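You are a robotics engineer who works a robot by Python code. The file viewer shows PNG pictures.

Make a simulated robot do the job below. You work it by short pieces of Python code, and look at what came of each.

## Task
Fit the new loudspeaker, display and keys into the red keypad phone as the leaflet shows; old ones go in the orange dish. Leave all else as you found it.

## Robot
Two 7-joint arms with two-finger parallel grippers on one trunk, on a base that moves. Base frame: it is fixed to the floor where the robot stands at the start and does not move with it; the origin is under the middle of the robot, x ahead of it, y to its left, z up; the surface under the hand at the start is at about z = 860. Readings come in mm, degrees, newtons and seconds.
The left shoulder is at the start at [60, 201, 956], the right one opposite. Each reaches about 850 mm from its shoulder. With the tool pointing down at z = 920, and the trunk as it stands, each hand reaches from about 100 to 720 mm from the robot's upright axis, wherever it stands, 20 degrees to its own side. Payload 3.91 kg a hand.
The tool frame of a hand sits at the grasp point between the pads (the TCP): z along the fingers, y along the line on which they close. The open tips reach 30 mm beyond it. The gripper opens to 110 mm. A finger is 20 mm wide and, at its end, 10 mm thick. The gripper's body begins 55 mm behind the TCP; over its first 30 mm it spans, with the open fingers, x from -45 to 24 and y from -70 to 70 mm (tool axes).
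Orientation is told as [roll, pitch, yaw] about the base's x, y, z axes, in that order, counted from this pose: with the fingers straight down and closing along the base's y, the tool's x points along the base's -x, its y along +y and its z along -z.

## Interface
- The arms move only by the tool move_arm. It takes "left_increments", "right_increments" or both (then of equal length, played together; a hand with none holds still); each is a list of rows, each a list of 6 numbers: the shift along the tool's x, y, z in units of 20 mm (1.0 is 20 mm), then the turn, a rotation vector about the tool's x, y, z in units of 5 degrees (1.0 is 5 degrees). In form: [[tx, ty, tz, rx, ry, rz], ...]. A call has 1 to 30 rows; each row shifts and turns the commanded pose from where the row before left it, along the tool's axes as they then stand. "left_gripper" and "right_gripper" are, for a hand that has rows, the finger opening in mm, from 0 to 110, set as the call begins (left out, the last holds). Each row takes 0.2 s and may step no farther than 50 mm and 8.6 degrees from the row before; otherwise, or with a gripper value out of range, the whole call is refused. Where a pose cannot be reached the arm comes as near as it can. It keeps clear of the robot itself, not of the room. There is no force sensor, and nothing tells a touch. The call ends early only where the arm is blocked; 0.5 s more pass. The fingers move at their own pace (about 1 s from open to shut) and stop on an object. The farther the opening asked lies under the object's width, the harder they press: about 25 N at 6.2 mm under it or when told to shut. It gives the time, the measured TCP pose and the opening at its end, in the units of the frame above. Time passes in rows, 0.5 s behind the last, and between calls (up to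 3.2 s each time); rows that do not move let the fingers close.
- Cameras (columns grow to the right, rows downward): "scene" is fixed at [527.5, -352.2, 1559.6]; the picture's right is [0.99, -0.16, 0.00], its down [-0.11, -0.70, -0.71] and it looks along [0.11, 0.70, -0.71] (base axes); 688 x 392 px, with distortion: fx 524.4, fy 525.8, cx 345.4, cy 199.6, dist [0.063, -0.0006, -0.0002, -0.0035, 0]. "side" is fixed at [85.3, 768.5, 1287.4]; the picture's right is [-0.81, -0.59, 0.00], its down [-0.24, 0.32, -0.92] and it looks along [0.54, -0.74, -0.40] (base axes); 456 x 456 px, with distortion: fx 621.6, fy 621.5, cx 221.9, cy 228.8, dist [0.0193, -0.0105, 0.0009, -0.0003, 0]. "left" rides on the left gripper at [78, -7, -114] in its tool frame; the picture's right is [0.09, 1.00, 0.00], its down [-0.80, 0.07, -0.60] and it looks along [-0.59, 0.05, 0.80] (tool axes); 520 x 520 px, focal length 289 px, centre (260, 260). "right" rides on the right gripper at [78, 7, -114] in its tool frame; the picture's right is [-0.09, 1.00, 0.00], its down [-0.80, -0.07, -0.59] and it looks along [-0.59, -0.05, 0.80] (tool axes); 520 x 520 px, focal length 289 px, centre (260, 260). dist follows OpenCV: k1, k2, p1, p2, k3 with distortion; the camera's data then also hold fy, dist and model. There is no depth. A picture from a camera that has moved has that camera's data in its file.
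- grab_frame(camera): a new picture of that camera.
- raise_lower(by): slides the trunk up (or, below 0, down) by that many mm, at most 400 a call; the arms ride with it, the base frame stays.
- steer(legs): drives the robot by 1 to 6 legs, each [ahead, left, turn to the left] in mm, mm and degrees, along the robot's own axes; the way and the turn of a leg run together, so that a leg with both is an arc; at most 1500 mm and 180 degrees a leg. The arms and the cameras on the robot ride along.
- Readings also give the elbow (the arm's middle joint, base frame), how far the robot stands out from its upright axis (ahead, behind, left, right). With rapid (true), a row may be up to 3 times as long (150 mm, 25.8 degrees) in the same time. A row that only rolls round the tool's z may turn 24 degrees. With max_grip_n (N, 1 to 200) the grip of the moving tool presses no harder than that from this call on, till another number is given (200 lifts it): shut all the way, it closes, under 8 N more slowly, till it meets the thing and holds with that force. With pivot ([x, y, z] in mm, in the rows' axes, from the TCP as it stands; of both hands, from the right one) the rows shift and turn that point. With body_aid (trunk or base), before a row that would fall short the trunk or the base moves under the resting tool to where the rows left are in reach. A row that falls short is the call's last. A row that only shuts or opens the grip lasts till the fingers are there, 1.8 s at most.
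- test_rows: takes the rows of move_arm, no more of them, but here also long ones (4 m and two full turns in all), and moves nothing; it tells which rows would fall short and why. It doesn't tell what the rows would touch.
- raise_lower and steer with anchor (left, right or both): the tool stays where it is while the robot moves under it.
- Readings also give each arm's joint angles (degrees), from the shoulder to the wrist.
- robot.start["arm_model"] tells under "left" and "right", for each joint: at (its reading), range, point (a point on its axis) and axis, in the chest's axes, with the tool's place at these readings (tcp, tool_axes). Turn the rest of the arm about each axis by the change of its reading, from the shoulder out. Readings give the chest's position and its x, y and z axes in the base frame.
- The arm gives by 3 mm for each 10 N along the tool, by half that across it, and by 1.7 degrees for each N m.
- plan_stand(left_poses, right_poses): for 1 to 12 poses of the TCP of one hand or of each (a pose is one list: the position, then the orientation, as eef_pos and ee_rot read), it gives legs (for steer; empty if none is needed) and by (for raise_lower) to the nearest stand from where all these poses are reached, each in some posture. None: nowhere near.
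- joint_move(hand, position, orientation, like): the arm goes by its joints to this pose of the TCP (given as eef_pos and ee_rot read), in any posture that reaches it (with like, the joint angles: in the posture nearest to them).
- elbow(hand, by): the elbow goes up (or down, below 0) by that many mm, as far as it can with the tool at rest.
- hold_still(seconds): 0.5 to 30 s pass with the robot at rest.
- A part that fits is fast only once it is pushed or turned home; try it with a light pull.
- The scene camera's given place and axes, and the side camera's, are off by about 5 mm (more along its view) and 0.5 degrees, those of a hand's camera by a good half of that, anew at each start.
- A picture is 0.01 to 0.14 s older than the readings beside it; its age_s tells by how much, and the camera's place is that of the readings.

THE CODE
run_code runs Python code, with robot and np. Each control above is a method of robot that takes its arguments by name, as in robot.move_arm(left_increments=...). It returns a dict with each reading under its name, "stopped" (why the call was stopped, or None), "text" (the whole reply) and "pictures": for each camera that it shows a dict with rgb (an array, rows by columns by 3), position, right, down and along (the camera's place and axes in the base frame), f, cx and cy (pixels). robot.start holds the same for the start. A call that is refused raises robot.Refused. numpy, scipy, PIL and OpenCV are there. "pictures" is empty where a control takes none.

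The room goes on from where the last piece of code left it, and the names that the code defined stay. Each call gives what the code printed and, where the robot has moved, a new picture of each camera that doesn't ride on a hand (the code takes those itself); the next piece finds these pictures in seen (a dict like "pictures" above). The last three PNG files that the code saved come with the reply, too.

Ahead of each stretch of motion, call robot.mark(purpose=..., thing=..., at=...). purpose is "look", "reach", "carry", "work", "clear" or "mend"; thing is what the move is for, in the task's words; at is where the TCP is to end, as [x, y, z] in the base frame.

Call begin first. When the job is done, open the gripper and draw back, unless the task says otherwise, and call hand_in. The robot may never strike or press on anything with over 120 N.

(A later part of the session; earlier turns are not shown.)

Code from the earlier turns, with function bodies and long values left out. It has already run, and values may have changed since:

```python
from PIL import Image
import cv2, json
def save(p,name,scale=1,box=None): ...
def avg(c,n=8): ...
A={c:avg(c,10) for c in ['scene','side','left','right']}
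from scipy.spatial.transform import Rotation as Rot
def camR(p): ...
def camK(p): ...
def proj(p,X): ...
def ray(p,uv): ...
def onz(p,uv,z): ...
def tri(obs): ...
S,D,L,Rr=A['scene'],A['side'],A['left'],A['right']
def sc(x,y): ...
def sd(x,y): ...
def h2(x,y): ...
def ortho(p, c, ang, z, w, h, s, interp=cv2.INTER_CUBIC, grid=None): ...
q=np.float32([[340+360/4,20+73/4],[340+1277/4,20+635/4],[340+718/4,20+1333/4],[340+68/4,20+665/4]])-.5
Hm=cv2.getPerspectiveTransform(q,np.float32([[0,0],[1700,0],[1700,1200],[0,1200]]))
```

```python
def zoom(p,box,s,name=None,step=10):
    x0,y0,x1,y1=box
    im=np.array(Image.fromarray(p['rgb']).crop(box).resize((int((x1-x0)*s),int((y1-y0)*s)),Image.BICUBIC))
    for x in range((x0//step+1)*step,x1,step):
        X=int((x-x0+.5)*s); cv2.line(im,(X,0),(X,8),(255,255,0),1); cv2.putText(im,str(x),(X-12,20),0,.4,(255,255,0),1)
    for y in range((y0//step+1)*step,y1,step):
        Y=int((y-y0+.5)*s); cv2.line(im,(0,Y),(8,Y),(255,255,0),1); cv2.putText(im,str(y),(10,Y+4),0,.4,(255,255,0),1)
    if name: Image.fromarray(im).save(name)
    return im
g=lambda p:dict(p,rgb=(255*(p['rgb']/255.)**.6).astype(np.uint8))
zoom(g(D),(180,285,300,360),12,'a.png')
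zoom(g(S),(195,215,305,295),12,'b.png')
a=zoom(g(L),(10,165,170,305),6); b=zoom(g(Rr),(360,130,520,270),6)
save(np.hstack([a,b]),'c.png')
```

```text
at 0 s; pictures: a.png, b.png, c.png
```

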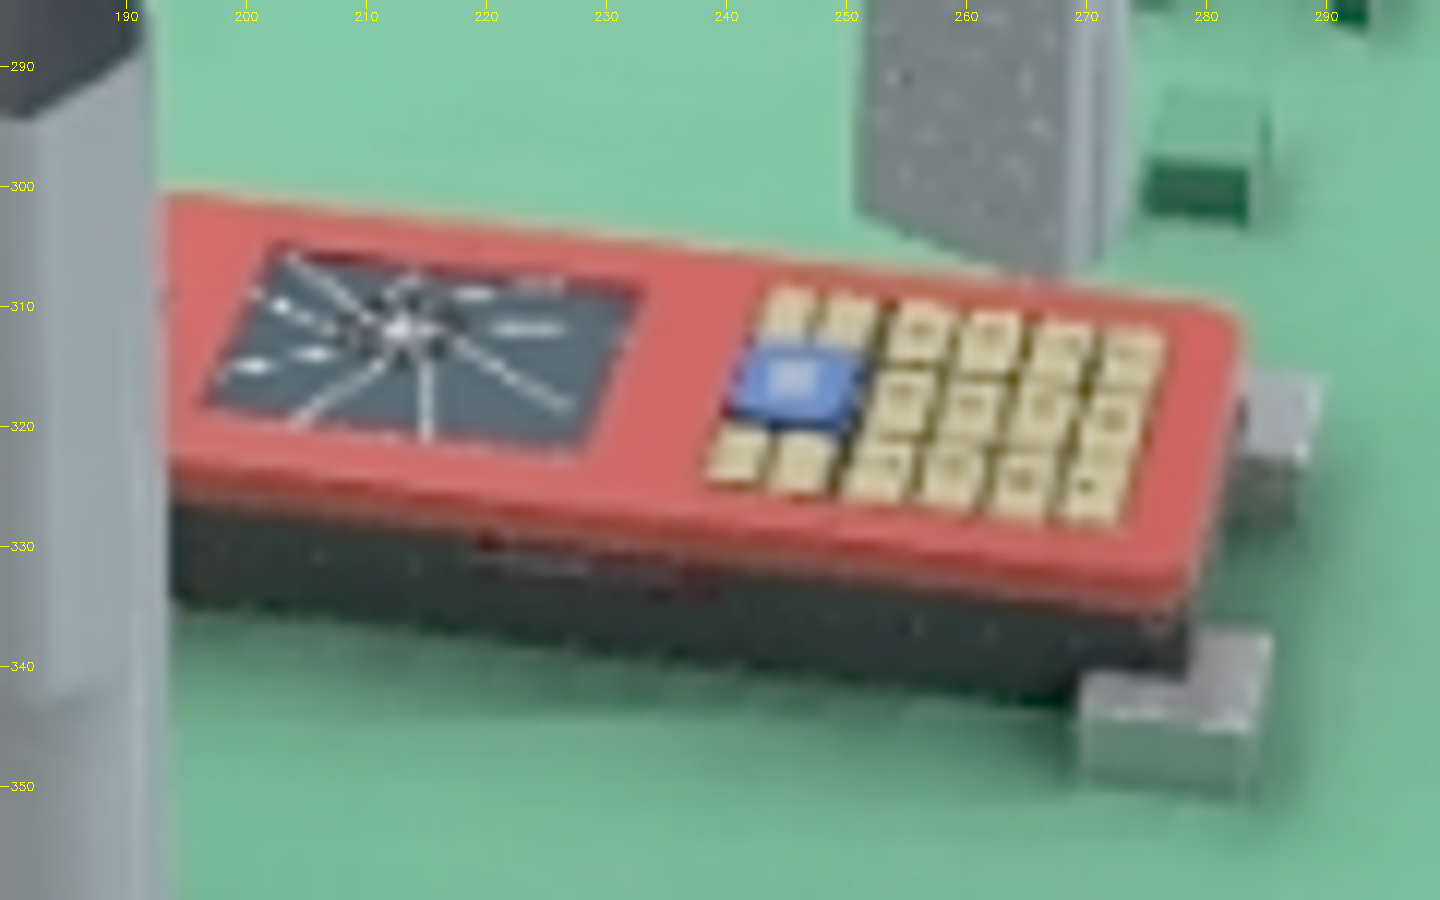

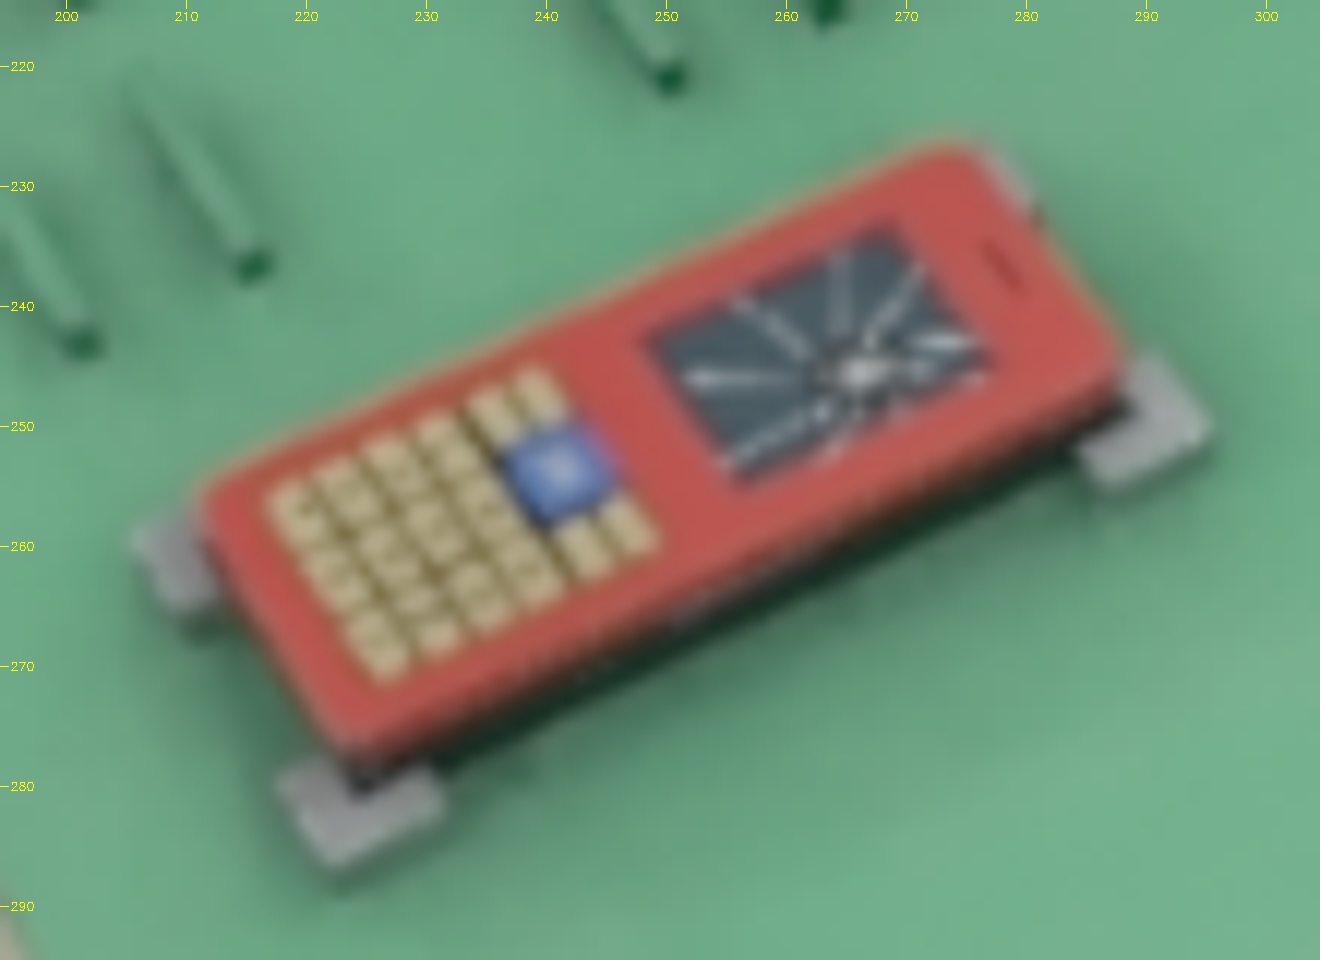

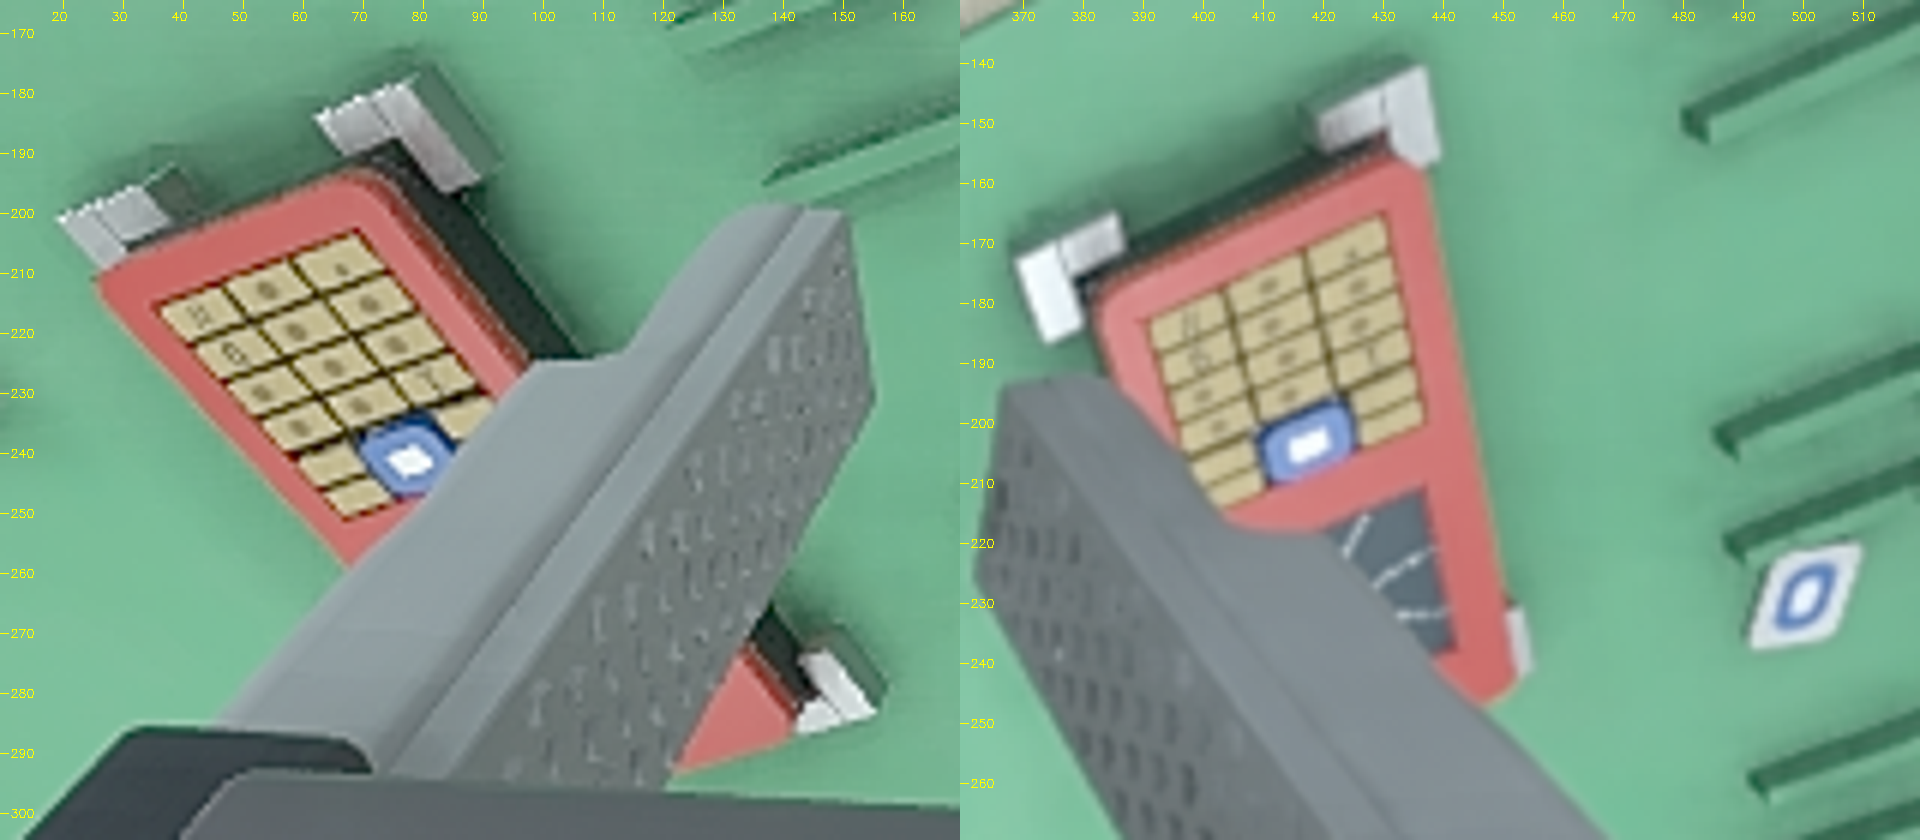

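```python
R0=np.diag([-1.,1,-1])
def RM(rpy): return Rot.from_euler('xyz',rpy,degrees=True).as_matrix()@R0
def RPY(R): return Rot.from_matrix(R@R0.T).as_euler('xyz',degrees=True)
CMD={h:(np.array(robot.start[h+'_eef_pos'],float),RM(robot.start[h+'_ee_rot'])) for h in('left','right')}
LAST={'r':robot.start}
def rows_from(p,R,poses):
    rows=[]
    for q,Q in poses:
        rows.append(list(R.T@(q-p)/20)+list(Rot.from_matrix(R.T@Q).as_rotvec(degrees=True)/5)); p,R=q,Q
    return [[float(x) for x in r] for r in rows]
def seg(p,R,q,Q,step=30,astep=8,ease=False):
    rv=Rot.from_matrix(R.T@Q).as_rotvec(degrees=True)
    n=max(1,int(np.ceil(max(np.linalg.norm(q-p)/step,np.linalg.norm(rv)/astep)*(1.5 if ease else 1)-1e-6)))
    out=[]
    for i in range(1,n+1):
        t=i/n
        if ease: t=3*t*t-2*t**3
        out.append((p+(q-p)*t,R@Rot.from_rotvec(rv*t,degrees=True).as_matrix()))
    return out
def plan(wps,hand='left'):
    p,R=CMD[hand]; poses=[]
    for w in wps:
        q=np.array(w[0],float); o=w[1]; Q=RM([0,0,o]) if np.isscalar(o) else (RM(o) if np.ndim(o)==1 else o)
        poses+=seg(p,R,q,Q,*w[2:]); p,R=q,Q
    return poses
def play(poses,grip=None,hand='left',**kw):
    r=None
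    while poses:
        ch,poses=poses[:30],poses[30:]
        a={hand+'_increments':rows_from(*CMD[hand],ch)}
        if grip is not None: a[hand+'_gripper']=float(grip)
        r=robot.move_arm(**a,**kw); CMD[hand]=ch[-1]; LAST['r']=r
        if r['stopped']: print('STOPPED',r['stopped'],r['text']); break
    e=np.array(r[hand+'_eef_pos'])-CMD[hand][0]
    print('t',r['time_s'],'pos',r[hand+'_eef_pos'],'rot',r[hand+'_ee_rot'],'w',r[hand+'_gripper_width'],'err',e)
    return r
def go(wps,grip=None,hand='left',**kw): return play(plan(wps,hand),grip,hand,**kw)
def test(wps,hand='left'):
    p,R=CMD[hand]; poses=[(np.array(w[0],float),RM([0,0,w[1]]) if np.isscalar(w[1]) else RM(w[1])) for w in wps]
    print(robot.test_rows(**{hand+'_increments':rows_from(p,R,poses)})['text'])
SN={}
def snap(name,c='left',n=4):
    a=[]
    for i in range(n):
        r=robot.grab_frame(camera=c); p=r['pictures'][c]; a.append(p['rgb'].astype(np.float32))
    p=dict(p); p['f32']=np.mean(a,0); p['rgb']=np.clip(p['f32']+.5,0,255).astype(np.uint8)
    for k in('eef_pos','ee_rot','gripper_width'):
        hk=(c if c in('left','right') else 'left')+'_'+k
        p[k]=np.array(r.get(hk,LAST['r'].get(hk)))
    p['cam']=c; SN[name]=p; return p
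r=robot.grab_frame(camera='left'); print(r['text'])
l0=snap('l0'); r0=snap('r0','right')
for nm,uv in dict(wTL=(268.8,232.5),wTR=(277.6,245.3),wBL=(247.5,242.7),wBR=(256,255.5),nav=(241.2,253.5)).items(): print(nm,onz(S,uv,885))
for nm,uv in dict(wTR=(202.3,304.3),wBR=(233.3,308.5),wBL=(228,322.6),wTL=(196,318.3)).items(): print(nm,onz(D,uv,885))
test([((420,290,990),14),((459,222,950),24),((459,222,905),24),((660,130,930),24),((620,255,895),75),((525,440,905),17)])
```

```text
taken
wTL [493.9  256.78 885.  ]
wTR [506.72 225.92 885.  ]
wBL [457.55 239.78 885.  ]
wBR [470.43 209.94 885.  ]
nav [446.74 218.13 885.  ]
wTR [509.16 230.98 885.  ]
wBR [471.52 216.21 885.  ]
wBL [457.76 246.76 885.  ]
wTL [494.89 261.85 885.  ]
every row is in reach
at 0 s; pictures: scene, side
```

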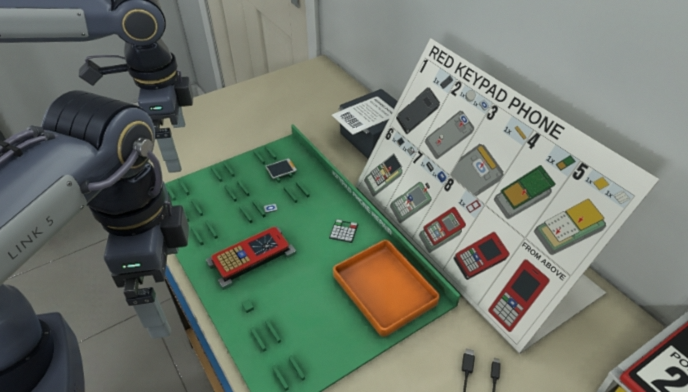

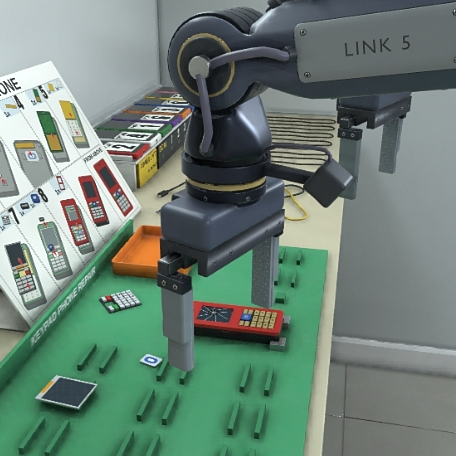

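```python
robot.mark(purpose='reach',thing='red front cover of the phone',at=[458,225,910])
r=go([((425,280,990),14,35,8)],grip=90)
print(r['text'],r['pictures'].keys())
l1=snap('l1'); snap('s1','scene'); snap('d1','side')
r=go([((458,225,955),24,35,8)],grip=70)
l2=snap('l2'); snap('s2','scene'); snap('d2','side')
save(l1,'a.png',2.5,(0,0,520,330)); save(l2,'b.png',2.5,(0,0,520,330))
```

```text
t 1.8 pos [422.3, 280.5, 992.0] rot [0.0, 0.1, 13.8] w 90.0 err [-2.7  0.5  2. ]
time_s: 1.8
left_eef_pos: [422.3, 280.5, 992.0]
left_ee_rot: [0.0, 0.1, 13.8]
left_gripper_width: 90.0
left_joint angles: [4.8, 10.2, 7.5, 94.5, -22.0, 77.3, 21.7]
left_elbow: [122.0, 319.6, 1267.2]
right_eef_pos: [372.8, 56.8, 1059.4]
right_ee_rot: [-0.1, 0.1, 0.0]
right_gripper_width: 110.1
right_joint angles: [-32.8, 31.5, 23.9, 77.2, -23.5, 91.0, 58.6]
right_elbow: [209.7, -209.1, 1261.6]
left joints allow a turn about the tool's z of: [200.0, -150.0]
trunk travel left (down, up): [-400.0, 190.0]
robot x, y, heading: [-2.0, 3.5, -0.2]
stands out: [471.0, 287.0, 386.0, 297.0]
chest position: [1.4, 0.6, 956.0]
chest axes: [[1.0, 0.0, -0.0016], [0.0, 1.0, -0.0008], [0.0016, 0.0008, 1.0]] dict_keys([])
t 2.7 pos [457.2, 222.0, 955.0] rot [0.1, 0.1, 24.0] w 69.8 err [-0.8 -3.   0. ]
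at 3 s; pictures: scene, side, a.png, b.png
```

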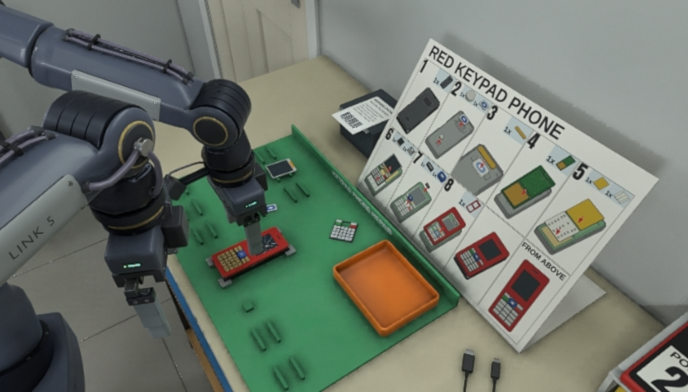

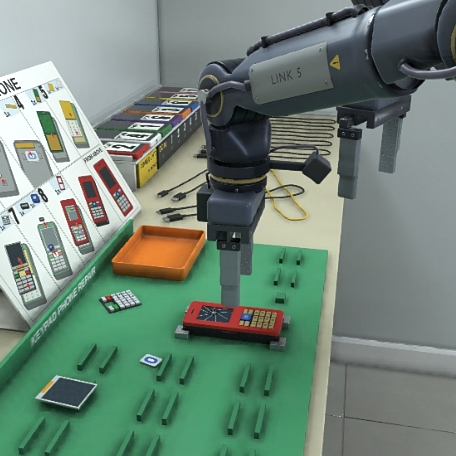

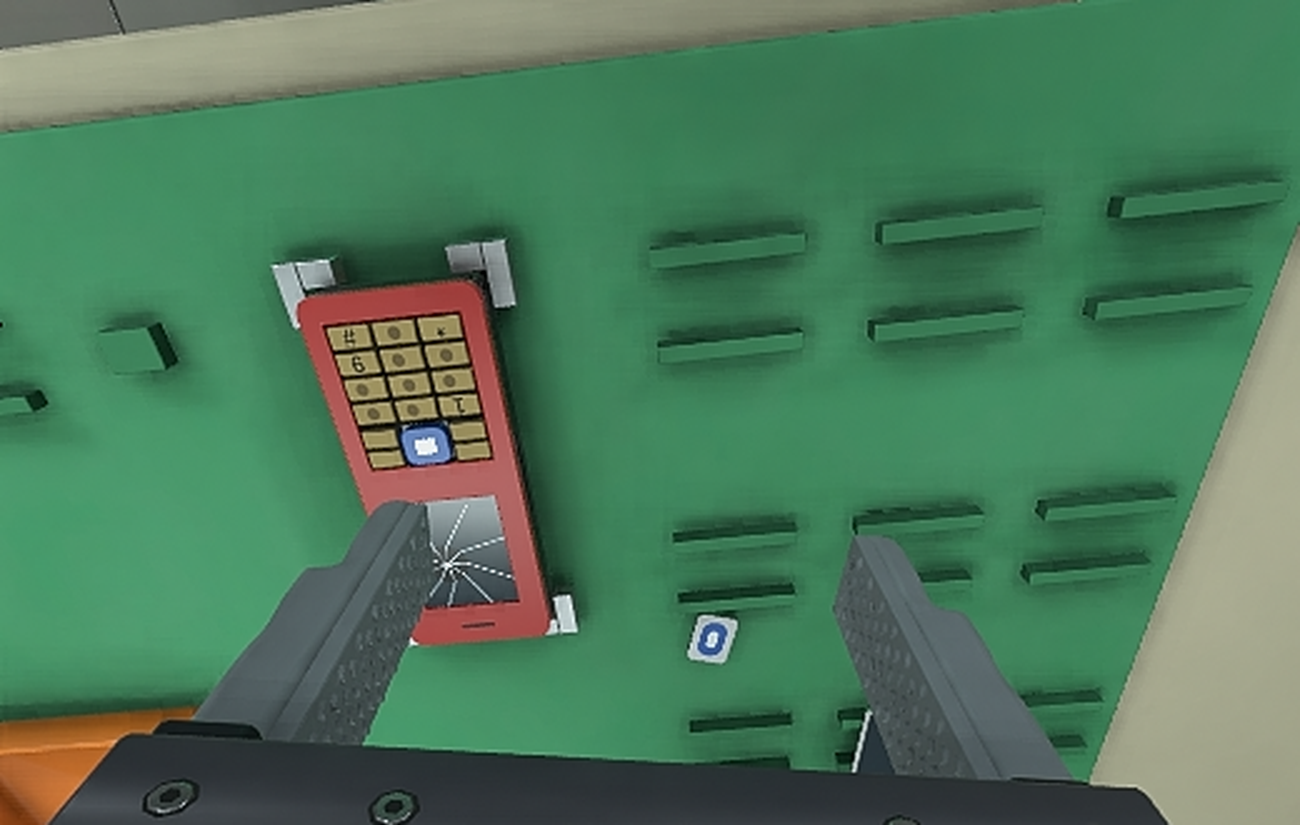

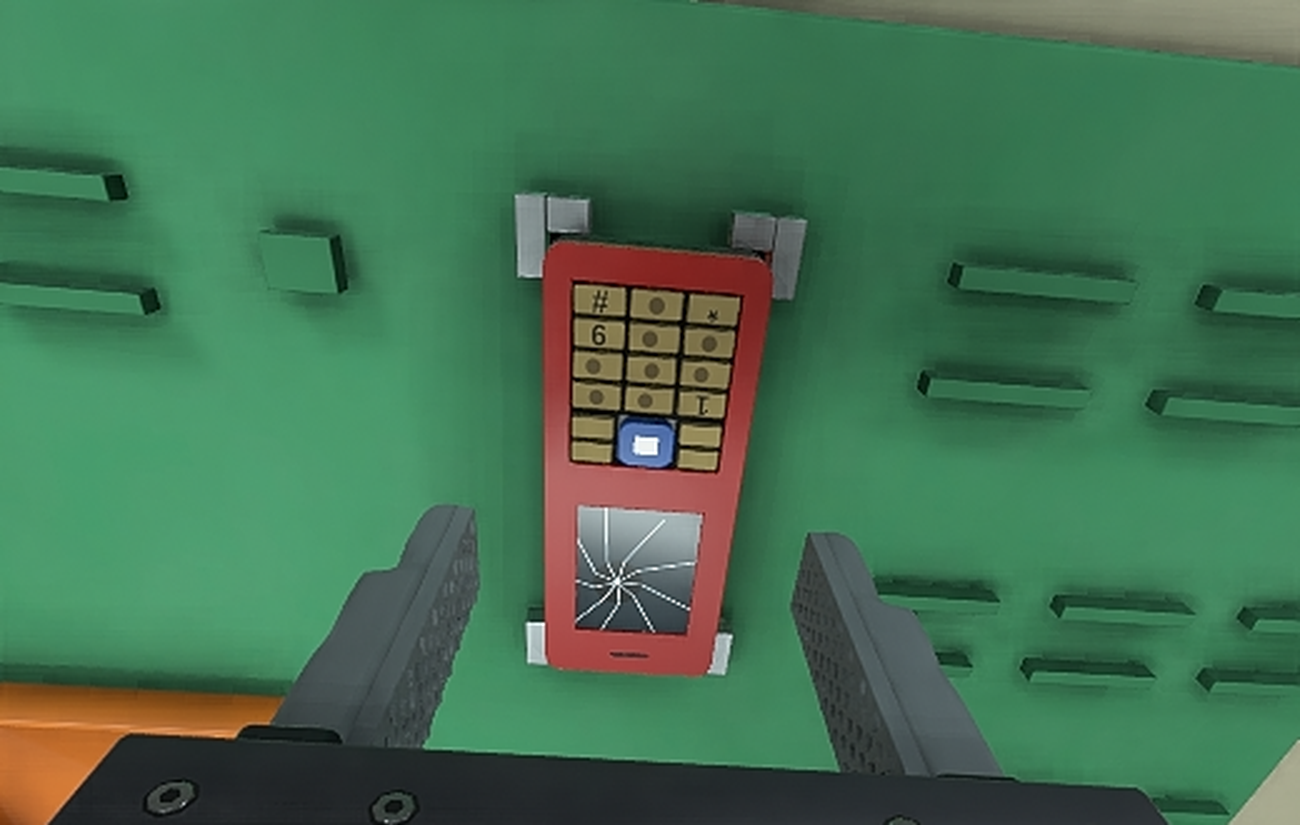

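```python
for n in['l0','l1','l2']:
    p=SN[n]; R=RM(p['ee_rot'])
    print(n,p['eef_pos'],p['ee_rot'],'cam in tool',R.T@(p['position']-p['eef_pos']),np.round(camR(p)@R,4).ravel()*100, p['position'])
print(LAST['r']['text'])
zoom(l2,(190,60,340,285),7,'a.png')
zoom(l1,(95,80,245,270),7,'b.png')
zoom(SN['d2'],(165,285,300,360),11,'c.png')
```

```text
l0 [ 356.6  387.  1016.5] [0.  0.1 0. ] cam in tool [  79.2    -8.3  -114.56] [  8.83  99.61  -0.02 -80.01   7.08 -59.56 -59.33   5.27  80.32] [ 277.6  378.7 1131.2]
l1 [422.3 280.5 992. ] [ 0.   0.1 13.8] cam in tool [  78.24   -7.91 -113.86] [  9.12  99.58  -0.01 -80.03   7.32 -59.51 -59.26   5.44  80.36] [ 348.4  254.2 1106. ]
l2 [457.2 222.  955. ] [ 0.1  0.1 24. ] cam in tool [  78.3    -7.06 -113.28] [  8.65  99.62   0.08 -80.14   7.01 -59.4  -59.18   5.07  80.45] [ 388.8  183.6 1068.4]
time_s: 2.7
left_eef_pos: [457.2, 222.0, 955.0]
left_ee_rot: [0.1, 0.1, 24.0]
left_gripper_width: 69.8
left_joint angles: [-1.3, 19.3, 7.8, 93.4, -23.7, 72.3, 41.0]
left_elbow: [171.3, 304.0, 1257.8]
right_eef_pos: [373.0, 56.7, 1059.4]
right_ee_rot: [-0.1, 0.1, 0.0]
right_gripper_width: 110.1
right_joint angles: [-32.8, 31.5, 23.9, 77.2, -23.5, 91.0, 58.6]
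right_elbow: [205.0, -212.0, 1261.2]
left joints allow a turn about the tool's z of: [240.0, -140.0]
trunk travel left (down, up): [-400.0, 190.0]
robot x, y, heading: [-2.0, 3.5, -0.2]
stands out: [505.0, 287.0, 378.0, 297.0]
chest position: [1.5, 1.1, 955.4]
chest axes: [[1.0, 0.0001, -0.002], [-0.0001, 1.0, -0.0005], [0.002, 0.0005, 1.0]]
at 3 s; pictures: a.png, b.png, c.png
```

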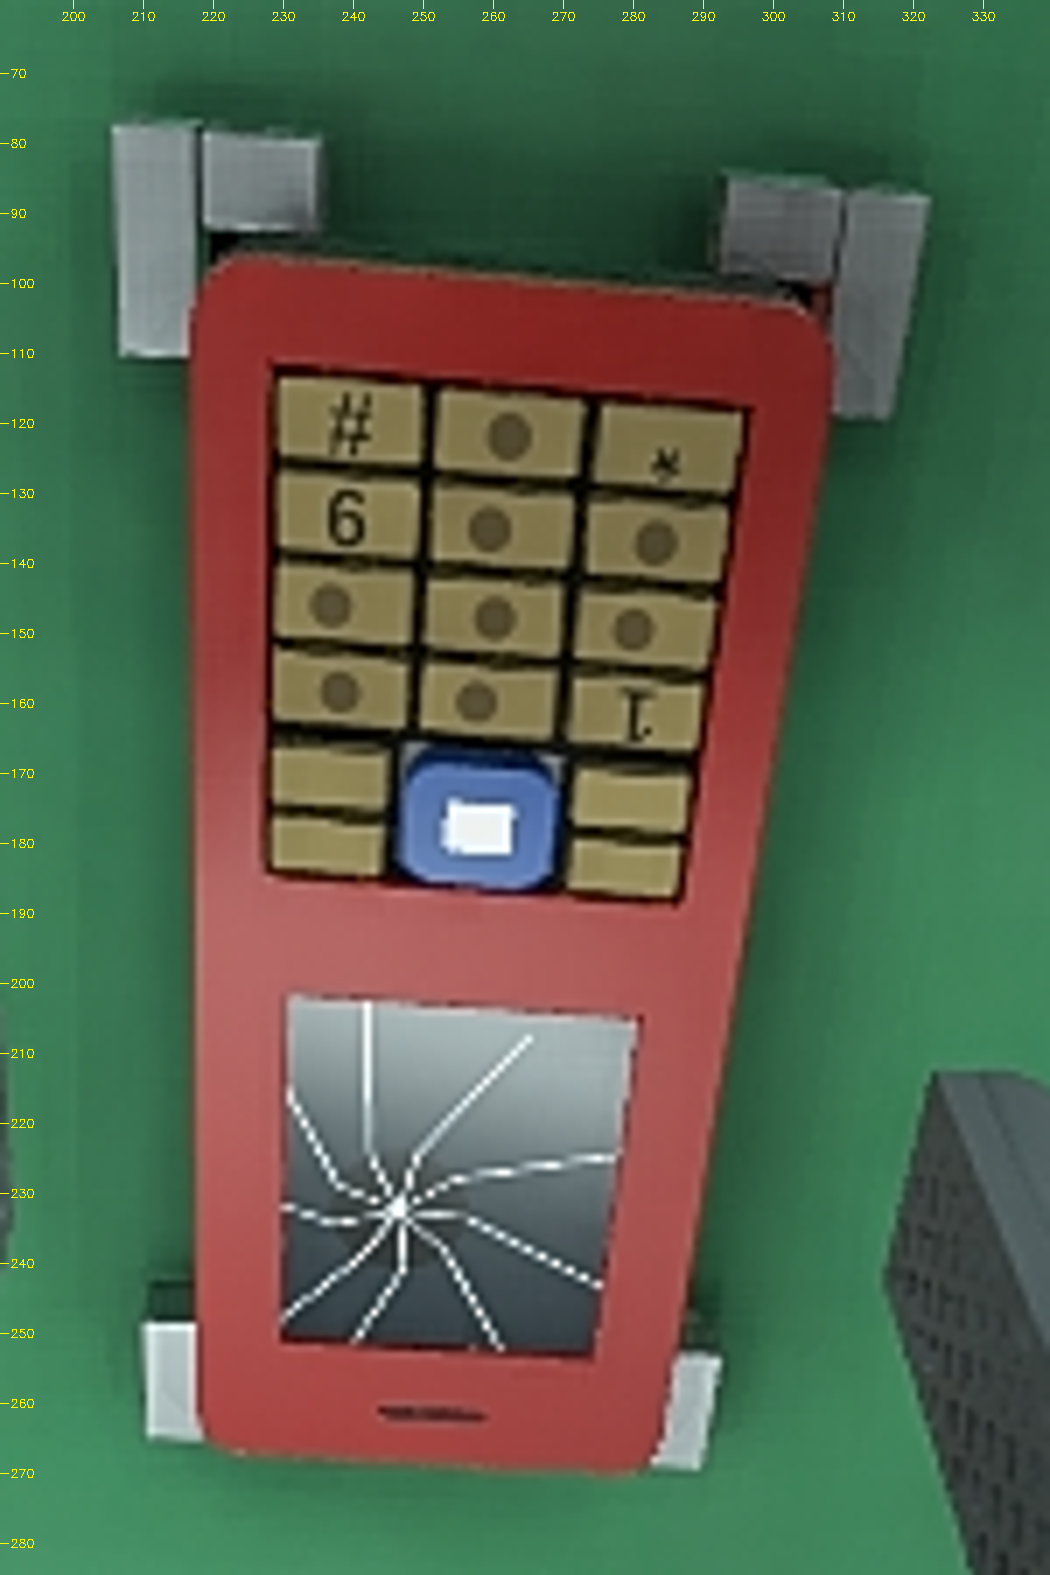

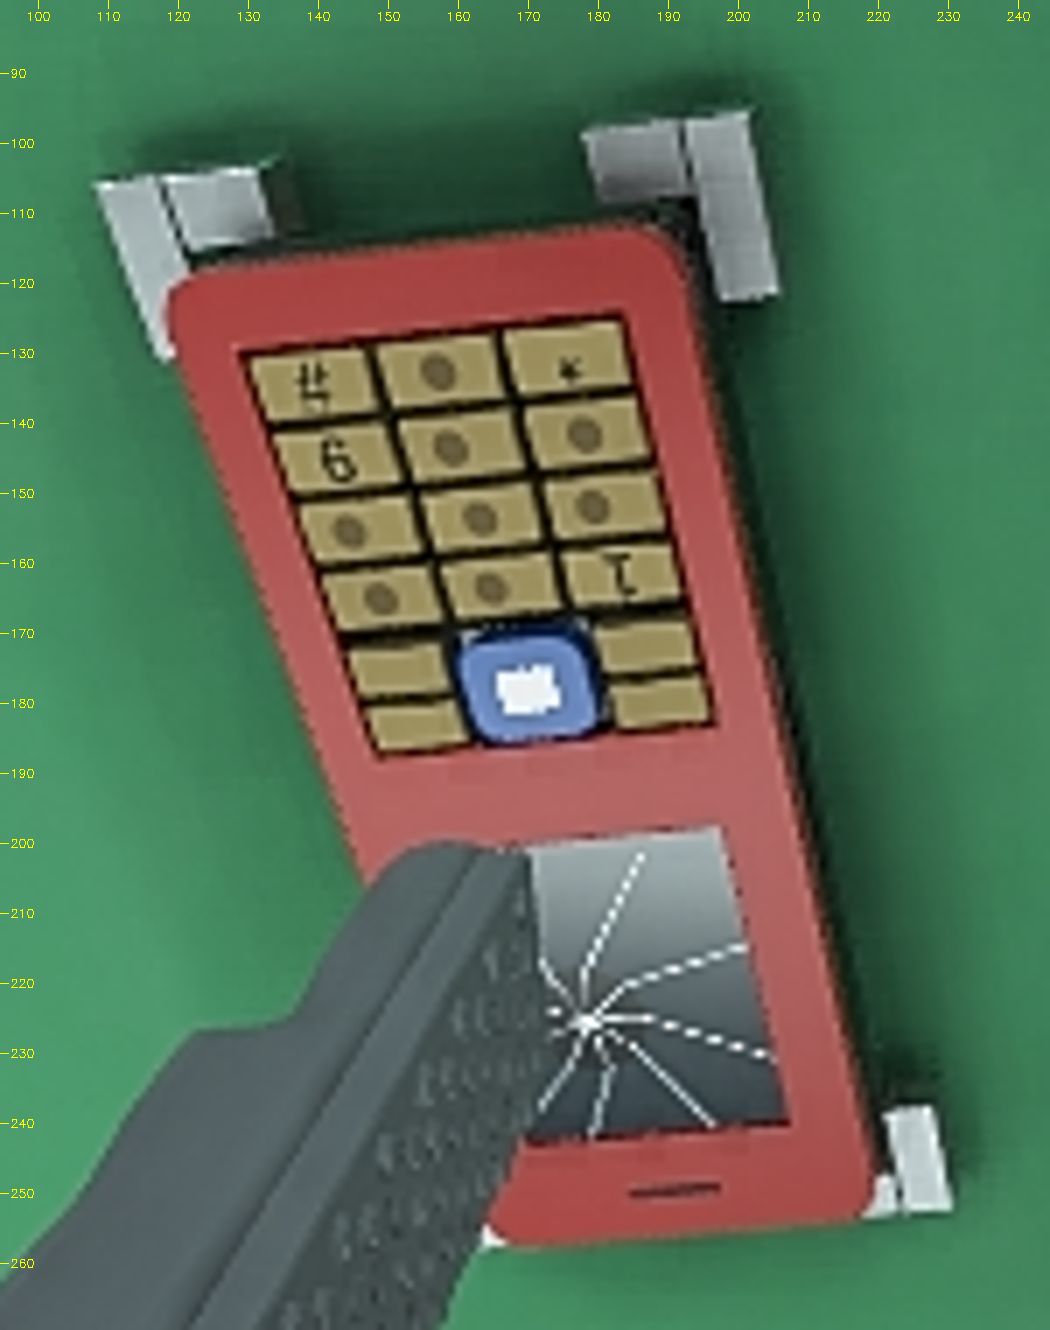

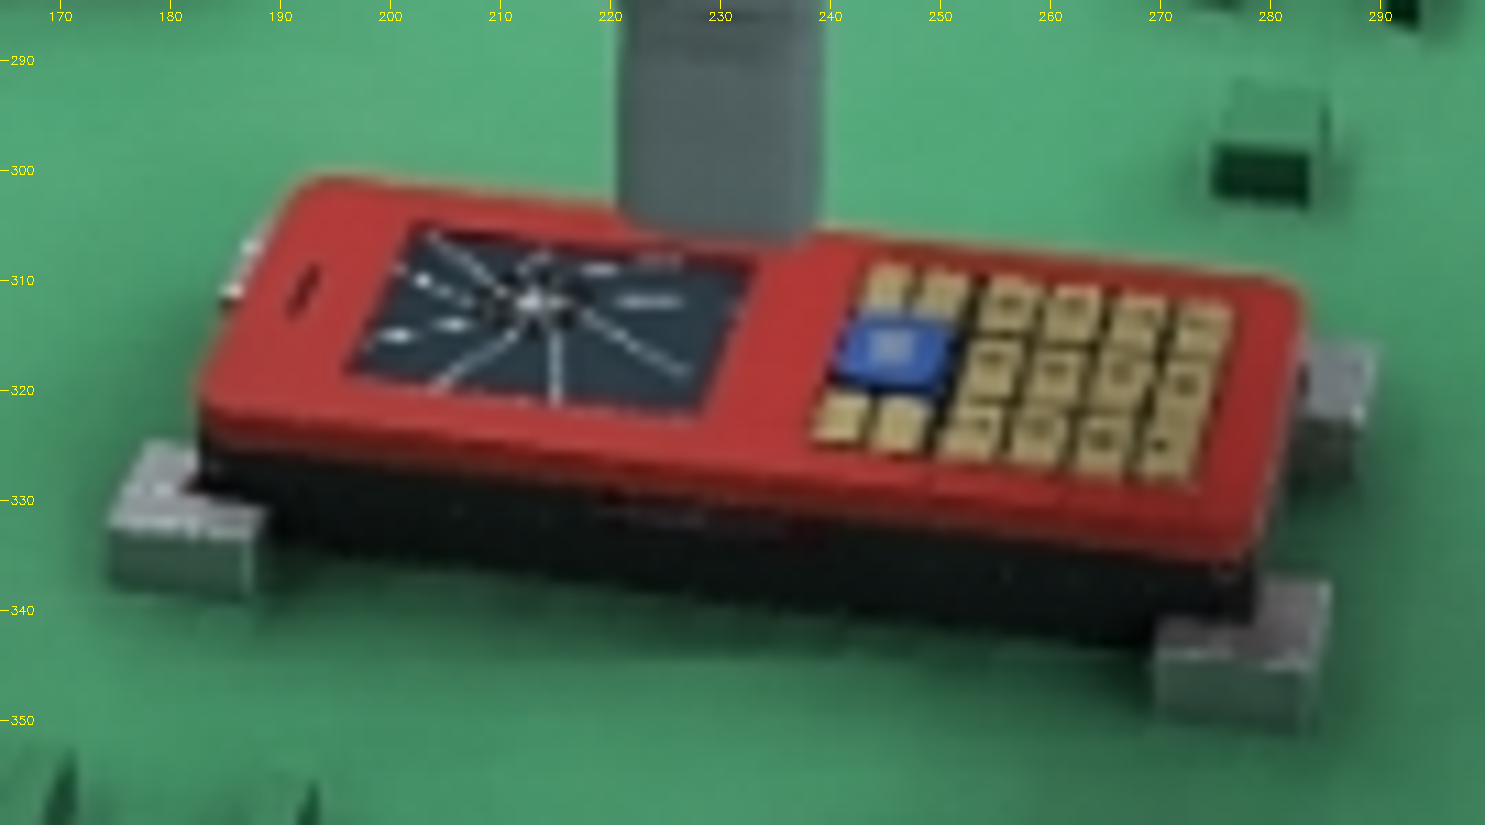

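```python
from scipy.optimize import least_squares
def z_(box,s): return lambda x,y:(box[0]+x/s-.5,box[1]+y/s-.5)
f2=z_((190,60),7); f1=z_((95,80),7); f0=z_((10,165),6); fr=lambda x,y:z_((360,130),6)(x-960,y); fd=z_((165,285),11); fs=z_((195,215),12)
OB={
'bRo':dict(l2=f2(112,124),l1=f1(94,184),l0=f0(56,217),r0=fr(1015,260),d=fd(1380,343),s=fs(338,872)),
'bLo':dict(l2=f2(930,197),l1=f1(749,109),l0=f0(410,78),r0=fr(1424,66),d=fd(1318,656)),
'bLi':dict(l2=f2(728,175),l1=f1(583,130),l0=f0(316,117),r0=fr(1315,119)),
'bRi':dict(l2=f2(321,138),l1=f1(258,167),l0=f0(143,180),r0=fr(1118,211)),
'bLs':dict(l2=f2(891,418),l1=f1(779,294),l0=f0(479,185),d=fd(1155,646)),
'bRs':dict(l2=f2(120,356),l1=f1(160,361),r0=fr(1051,345)),
'tLo':dict(l2=f2(700,1468),l1=f1(953,1209),l0=f0(877,711),d=fd(108,524)),
'tLs':dict(l2=f2(721,1356),l1=f1(933,1105),l0=f0(829,650),d=fd(258,533)),
'k0':dict(l2=f2(509,437),l1=f1(438,372),l0=f0(267,290),r0=fr(1269,286)),
'k7':dict(l2=f2(656,542),l1=f1(585,434),l0=f0(370,304),r0=fr(1358,286)),
'k6':dict(l2=f2(330,606),l1=f1(349,531),l0=f0(265,392),r0=fr(1204,396)),
'k3':dict(l2=f2(339,692),l1=f1(381,600),l0=f0(299,427),r0=fr(1219,427)),
'k4':dict(l2=f2(633,629),l1=f1(593,507),l0=f0(397,345),r0=fr(1359,326)),
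'nav':dict(l2=f2(478,828),l1=f1(528,690),l0=f0(410,461),r0=fr(1309,443),d=fd(891,346),s=fs(561,469)),
'crack':dict(l2=f2(398,1209),l1=f1(587,1022),d=fd(535,300),s=fs(862,371)),
'wTL':dict(l2=f2(595,1360),l1=f1(791,1125),r0=fr(1458,650),d=fd(343,375),s=fs(893,220)),
'wBL':dict(l2=f2(643,1018),l1=f1(722,827),r0=fr(1425,486),d=fd(701,421),s=fs(637,340)),
'kBL':dict(l2=f2(754,406),l1=f1(626,312),l0=f0(358,229),r0=fr(1386,210)),
'kBR':dict(l2=f2(272,365),l1=f1(236,349),l0=f0(151,303),r0=fr(1144,319)),
'slot':dict(l2=f2(432,1414),l1=f1(675,1191),d=fd(303,291),s=fs(1005,269)),
'spk':dict(l1=(712/2.5-.5,638/2.5-.5),l0=h2(404,553),r0=fr(1806,596),d=sd(604,639),s=sc(603,490)),
'dc1':dict(s=sc(580,286),d=sd(315,838),l0=h2(598,570)),
'dc2':dict(s=sc(613,340),d=sd(390,740),l0=h2(528,579),l1=(872/2.5-.5,710/2.5-.5)),
}
SN['s']=S;SN['d']=D
def pert(p,x):
    R=Rot.from_rotvec(x[3:6],degrees=True).as_matrix()@camR(p); q=dict(p); q['position']=p['position']+camR(p).T@x[:3]; q['right'],q['down'],q['along']=R; return q
cams=['l0','l1','l2','r0','s','d']; names=list(OB)
X0=np.array([tri([(SN[c],uv) for c,uv in OB[n].items()])[0] for n in names])
def unpack(x):
    he=x[:6]; C={}
    for i,c in enumerate(cams):
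        p=pert(SN[c],x[6+6*i:12+6*i])
        C[c]=pert(p,he) if c[0]=='l' else p
    return C,x[6+6*len(cams):].reshape(-1,3)
def res(x):
    C,X=unpack(x); r=[x[:3]/2,x[3:6]/.25]
    for i,c in enumerate(cams):
        sp,sa=(.8,.12) if c[0]=='l' else ((2,.3) if c=='r0' else (4,.4))
        r+=[x[6+6*i:9+6*i]/sp,x[9+6*i:12+6*i]/sa]
    for n,Xn in zip(names,X):
        for c,uv in OB[n].items(): r.append((proj(C[c],Xn)-uv)/.35)
    return np.concatenate(r)
sol=least_squares(res,np.r_[np.zeros(6+6*len(cams)),X0.ravel()],loss='soft_l1')
C,X=unpack(sol.x); print(sol.x[:42].reshape(-1,6),sol.cost)
for n,Xn in zip(names,X): print(n,Xn,{c:np.round(proj(C[c],Xn)-uv,1).tolist() for c,uv in OB[n].items()})
```

```text
[[ 2.38 -0.8   0.21  0.01 -0.15 -0.45]
 [ 0.2  -0.14  0.18  0.02 -0.08  0.03]
 [-0.37 -0.19  0.21 -0.02  0.05 -0.04]
 [ 0.43  0.21 -0.38  0.   -0.01 -0.05]
 [-0.31  1.39  0.27  0.07  0.08  0.26]
 [ 0.76  0.16 -1.43 -0.18  0.19 -0.1 ]
 [ 1.8  -0.15  1.14 -0.28 -0.26 -0.13]] 40.451165016956246
bRo [412.82 166.56 875.73] {'l2': [-0.4, -0.3], 'l1': [0.0, -0.0], 'l0': [0.4, 0.0], 'r0': [0.2, 0.2], 'd': [-0.2, 0.1], 's': [-0.3, -0.3]}
bLo [385.31 227.66 876.09] {'l2': [0.1, -0.1], 'l1': [-0.1, 0.2], 'l0': [-0.5, 0.2], 'r0': [-0.0, -0.2], 'd': [-0.4, 0.9]}
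bLi [392.25 212.3  876.05] {'l2': [-0.1, 0.5], 'l1': [-0.2, -0.1], 'l0': [-0.0, -0.2], 'r0': [0.2, -0.3]}
bRi [405.58 182.12 875.91] {'l2': [0.2, 0.1], 'l1': [0.0, -0.6], 'l0': [-0.0, 0.4], 'r0': [-0.5, 0.3]}
bLs [400.64 234.31 876.47] {'l2': [-0.2, 0.1], 'l1': [0.2, 0.1], 'l0': [-0.0, -0.9], 'd': [0.2, -0.2]}
bRs [427.71 174.02 877.39] {'l2': [0.2, 0.0], 'l1': [-0.2, 0.3], 'r0': [-0.1, -0.3]}
tLo [506.66 281.56 876.2 ] {'l2': [0.1, -0.2], 'l1': [-0.1, -0.1], 'l0': [0.0, 0.1], 'd': [-0.2, -0.1]}
tLs [491.09 274.63 876.98] {'l2': [0.2, -0.1], 'l1': [-0.1, 0.2], 'l0': [-0.3, -0.1], 'd': [-0.2, 0.1]}
k0 [415.63 204.63 889.01] {'l2': [-0.0, -0.1], 'l1': [0.0, 0.0], 'l0': [0.0, -0.0], 'r0': [0.0, 0.2]}
k7 [416.88 219.44 888.85] {'l2': [0.0, 0.0], 'l1': [0.0, -0.0], 'l0': [-0.0, -0.1], 'r0': [-0.0, 0.2]}
k6 [434.62 197.71 888.6 ] {'l2': [0.1, -0.0], 'l1': [0.1, 0.2], 'l0': [-0.2, 0.0], 'r0': [-0.2, -0.1]}
k3 [440.67 201.53 889.  ] {'l2': [0.0, 0.0], 'l1': [-0.1, -0.0], 'l0': [0.1, 0.1], 'r0': [0.0, -0.0]}
k4 [423.92 221.4  888.77] {'l2': [0.0, 0.1], 'l1': [0.0, 0.0], 'l0': [-0.1, -0.1], 'r0': [-0.0, 0.0]}
nav [445.42 217.92 889.41] {'l2': [0.1, -0.1], 'l1': [-0.0, -0.0], 'l0': [0.2, -0.1], 'r0': [0.0, 0.4], 'd': [0.4, -0.2], 's': [0.3, 0.1]}
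crack [486.05 230.44 887.04] {'l2': [0.1, 0.2], 'l1': [0.0, -0.3], 'd': [-0.1, -0.1], 's': [0.0, 0.2]}
wTL [492.19 257.45 888.17] {'l2': [-0.2, 0.0], 'l1': [0.0, -0.2], 'r0': [0.2, 0.0], 'd': [0.0, 0.0], 's': [0.2, -0.1]}
wBL [455.29 241.23 887.75] {'l2': [-0.3, 0.2], 'l1': [0.2, -0.1], 'r0': [-0.0, -0.7], 'd': [-0.0, -0.1], 's': [-0.1, -0.0]}
kBL [404.33 221.14 888.23] {'l2': [0.0, 0.1], 'l1': [-0.3, -0.1], 'l0': [0.1, -0.2], 'r0': [0.1, 0.0]}
kBR [420.1  185.34 888.11] {'l2': [-0.2, -0.4], 'l1': [0.3, 0.1], 'l0': [0.0, 0.2], 'r0': [0.1, 0.2]}
slot [507.18 245.48 887.94] {'l2': [0.0, 0.0], 'l1': [0.0, -0.0], 'd': [0.1, -0.0], 's': [0.1, 0.1]}
spk [496.61 333.93 870.94] {'l1': [0.3, 0.2], 'l0': [0.2, 0.3], 'r0': [-0.1, -0.0], 'd': [0.9, 0.0], 's': [0.0, 0.3]}
dc1 [494.38 445.5  876.49] {'s': [-0.2, -0.7], 'd': [-0.6, -0.1], 'l0': [-1.0, -0.9]}
dc2 [505.42 408.01 877.78] {'s': [-0.0, 0.1], 'd': [0.5, 0.2], 'l0': [1.0, 0.6], 'l1': [-0.2, 0.0]}
at 3 s; pictures: none, as the robot has not moved
```

```python
row1=np.hstack([zoom(g(l0),(115,190,175,260),9),zoom(g(l1),(135,190,195,260),9),zoom(g(l2),(155,190,215,260),9)])
row2=np.hstack([zoom(g(l0),(340,200,400,270),9),zoom(g(l1),(320,200,380,270),9),zoom(g(l2),(300,200,360,270),9)])
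save(np.vstack([row1,row2]),'a.png')
CT=np.array([78,-7,-114.])
CR=np.mean([camR(SN[n])@RM(SN[n]['ee_rot']) for n in('l0','l1','l2')],0); u_,s_,v_=np.linalg.svd(CR); CR=u_@v_
tc=dict(position=CT,right=CR[0],down=CR[1],along=CR[2],f=289.1,cx=260.,cy=260.)
for w in(110.1,90,69.8):
    print(w,proj(tc,[[x,y,30] for y in(-w/2,w/2) for x in(10,-10)]).ravel())
```

```text
110.1 [158.56 194.74 162.73 227.41 361.27 211.37 351.26 241.78]
90 [177.7  196.31 180.49 228.76 343.38 209.9  334.58 240.51]
69.8 [196.8  197.88 198.22 230.11 325.28 208.42 317.72 239.23]
at 3 s; pictures: a.png
```

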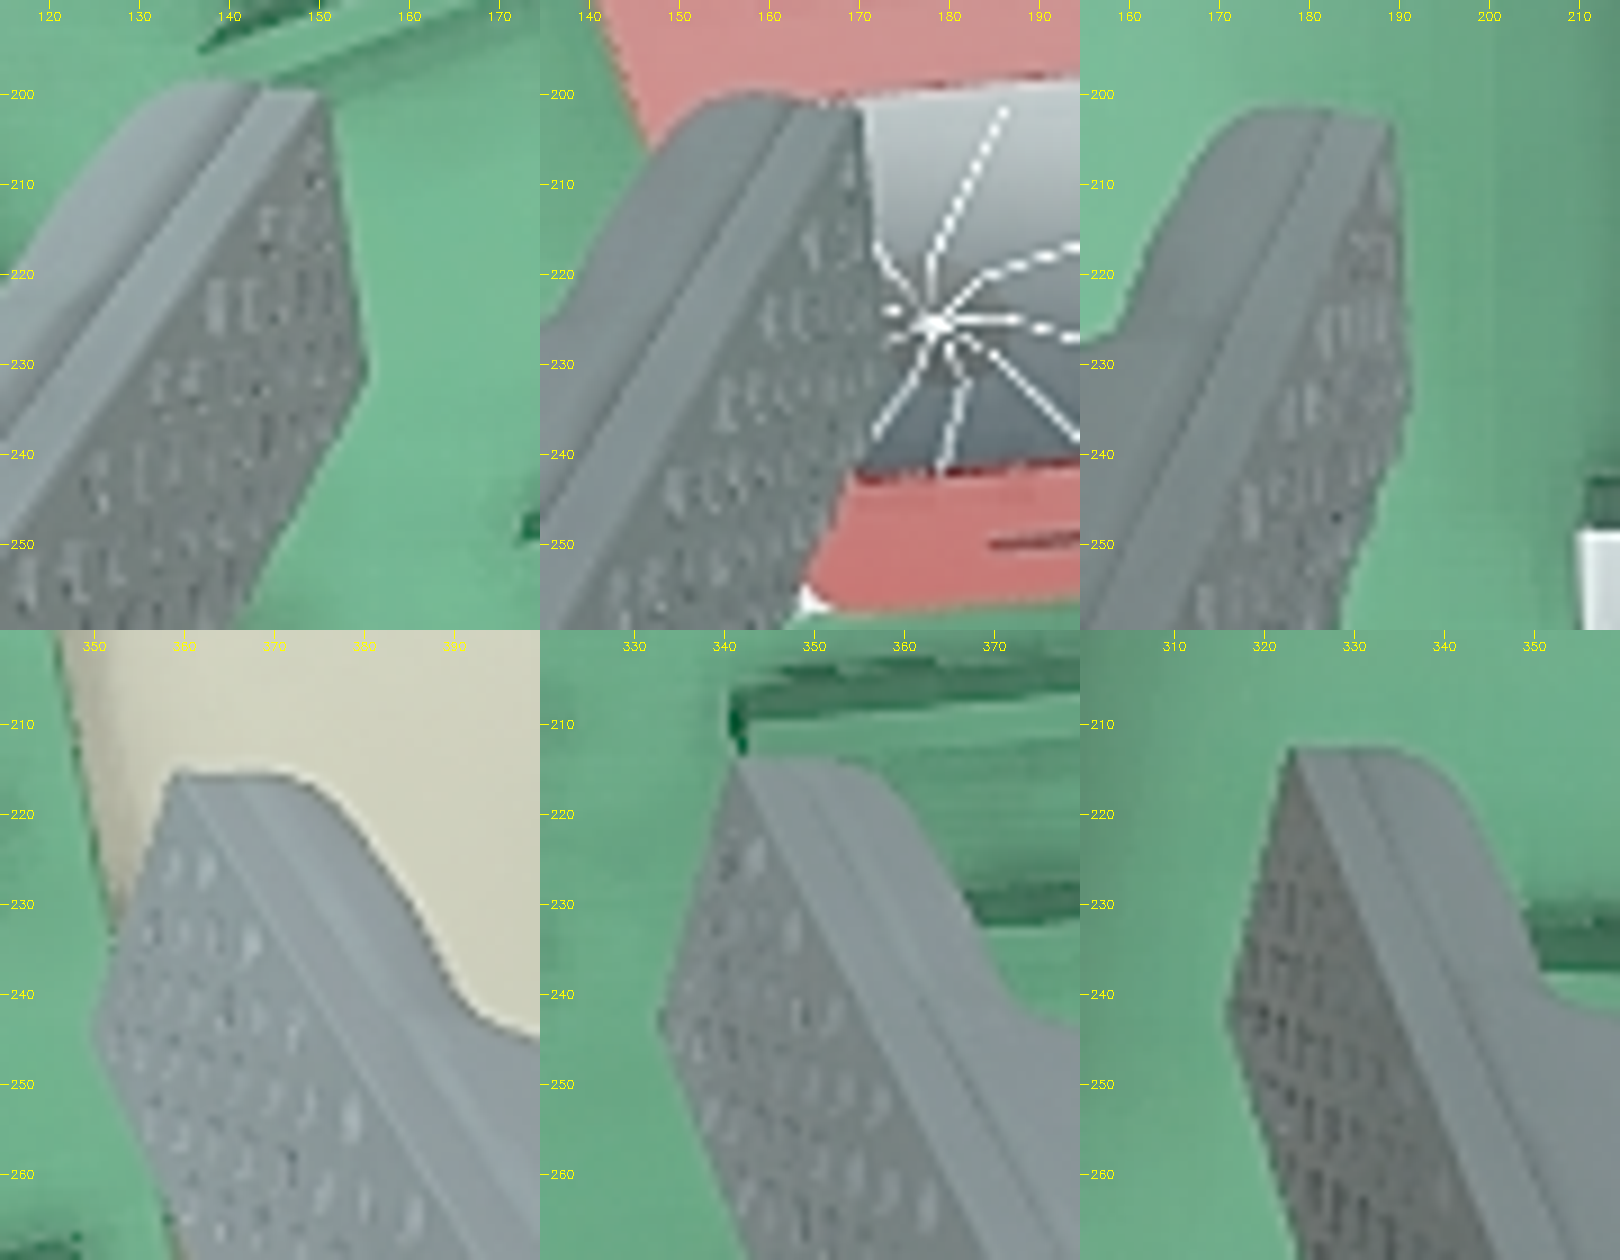

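```python
O=np.array([459.7,224.06]); TH=23.95
def Wd(u,v,z):
    a=np.radians(TH); return np.array([O[0]+u*np.cos(a)-v*np.sin(a),O[1]+u*np.sin(a)+v*np.cos(a),z])
def Md(X):
    a=np.radians(TH); X=np.asarray(X,float); d=X[...,:2]-O
    return np.stack([d[...,0]*np.cos(a)+d[...,1]*np.sin(a),-d[...,0]*np.sin(a)+d[...,1]*np.cos(a),X[...,2]],-1)
def om(p,u,v,z,w,h,s,grid=10,gam=1):
    # top view in the phone frame: up=+u, left=+v; labels are absolute u and v
    q=dict(p,rgb=(255*(p.get('f32',p['rgb'])/255.)**gam).astype(np.uint8))
    im=ortho(q,Wd(u,v,z)[:2],TH,z,w,h,s); H,W=im.shape[:2]
    if grid:
        ov=im.copy(); tx=[]
        for k in np.arange(np.ceil((v-w/2)/grid),(v+w/2)/grid):
            x=int(round(W/2-(k*grid-v)*s)); cv2.line(ov,(x,0),(x,H),(255,255,0),1); tx.append(('%g'%(k*grid),(x+2,12)))
        for k in np.arange(np.ceil((u-h/2)/grid),(u+h/2)/grid):
            y=int(round(H/2-(k*grid-u)*s)); cv2.line(ov,(0,y),(W,y),(255,255,0),1); tx.append(('%g'%(k*grid),(2,y-2)))
        im=cv2.addWeighted(im,.75,ov,.25,0)
        for t,xy in tx: cv2.putText(im,t,xy,0,.4,(255,255,255),1)
    return im
for n,Xn in zip(names,X): print(n,Md(Xn))
save(om(C['l1'],30,125,876.2,300,250,5.5,gam=.8),'a.png')
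save(om(C['l2'],0,-40,876.2,300,200,5.5,gam=.8),'b.png')
save(om(C['l0'],30,170,876.2,240,250,5.5,gam=.8),'c.png')
```

```text
bRo [-66.19 -33.52 875.73]
bLo [-66.53  33.49 876.09]
bLi [-66.42  16.63 876.05]
bRi [-66.48 -16.36 875.91]
bLs [-49.81  33.34 876.47]
bRs [-49.55 -32.75 877.39]
tLo [ 66.26  33.49 876.2 ]
tLs [ 49.22  33.47 876.98]
k0 [-48.16   0.14 889.01]
k7 [-41.01  13.16 888.85]
k6 [-33.61 -13.9  888.6 ]
k3 [-26.54 -12.86 889.  ]
k4 [-33.78  12.09 888.77]
nav [-15.54   0.19 889.41]
crack [ 26.67  -4.87 887.04]
wTL [ 43.25  17.33 888.17]
wBL [  2.94  17.48 887.75]
kBL [-51.79  19.8  888.23]
kBR [-51.91 -19.31 888.11]
slot [ 52.08   0.3  887.94]
spk [ 78.33  85.43 870.94]
dc1 [121.59 188.3  876.49]
dc2 [116.45 149.55 877.78]
at 3 s; pictures: a.png, b.png, c.png
```

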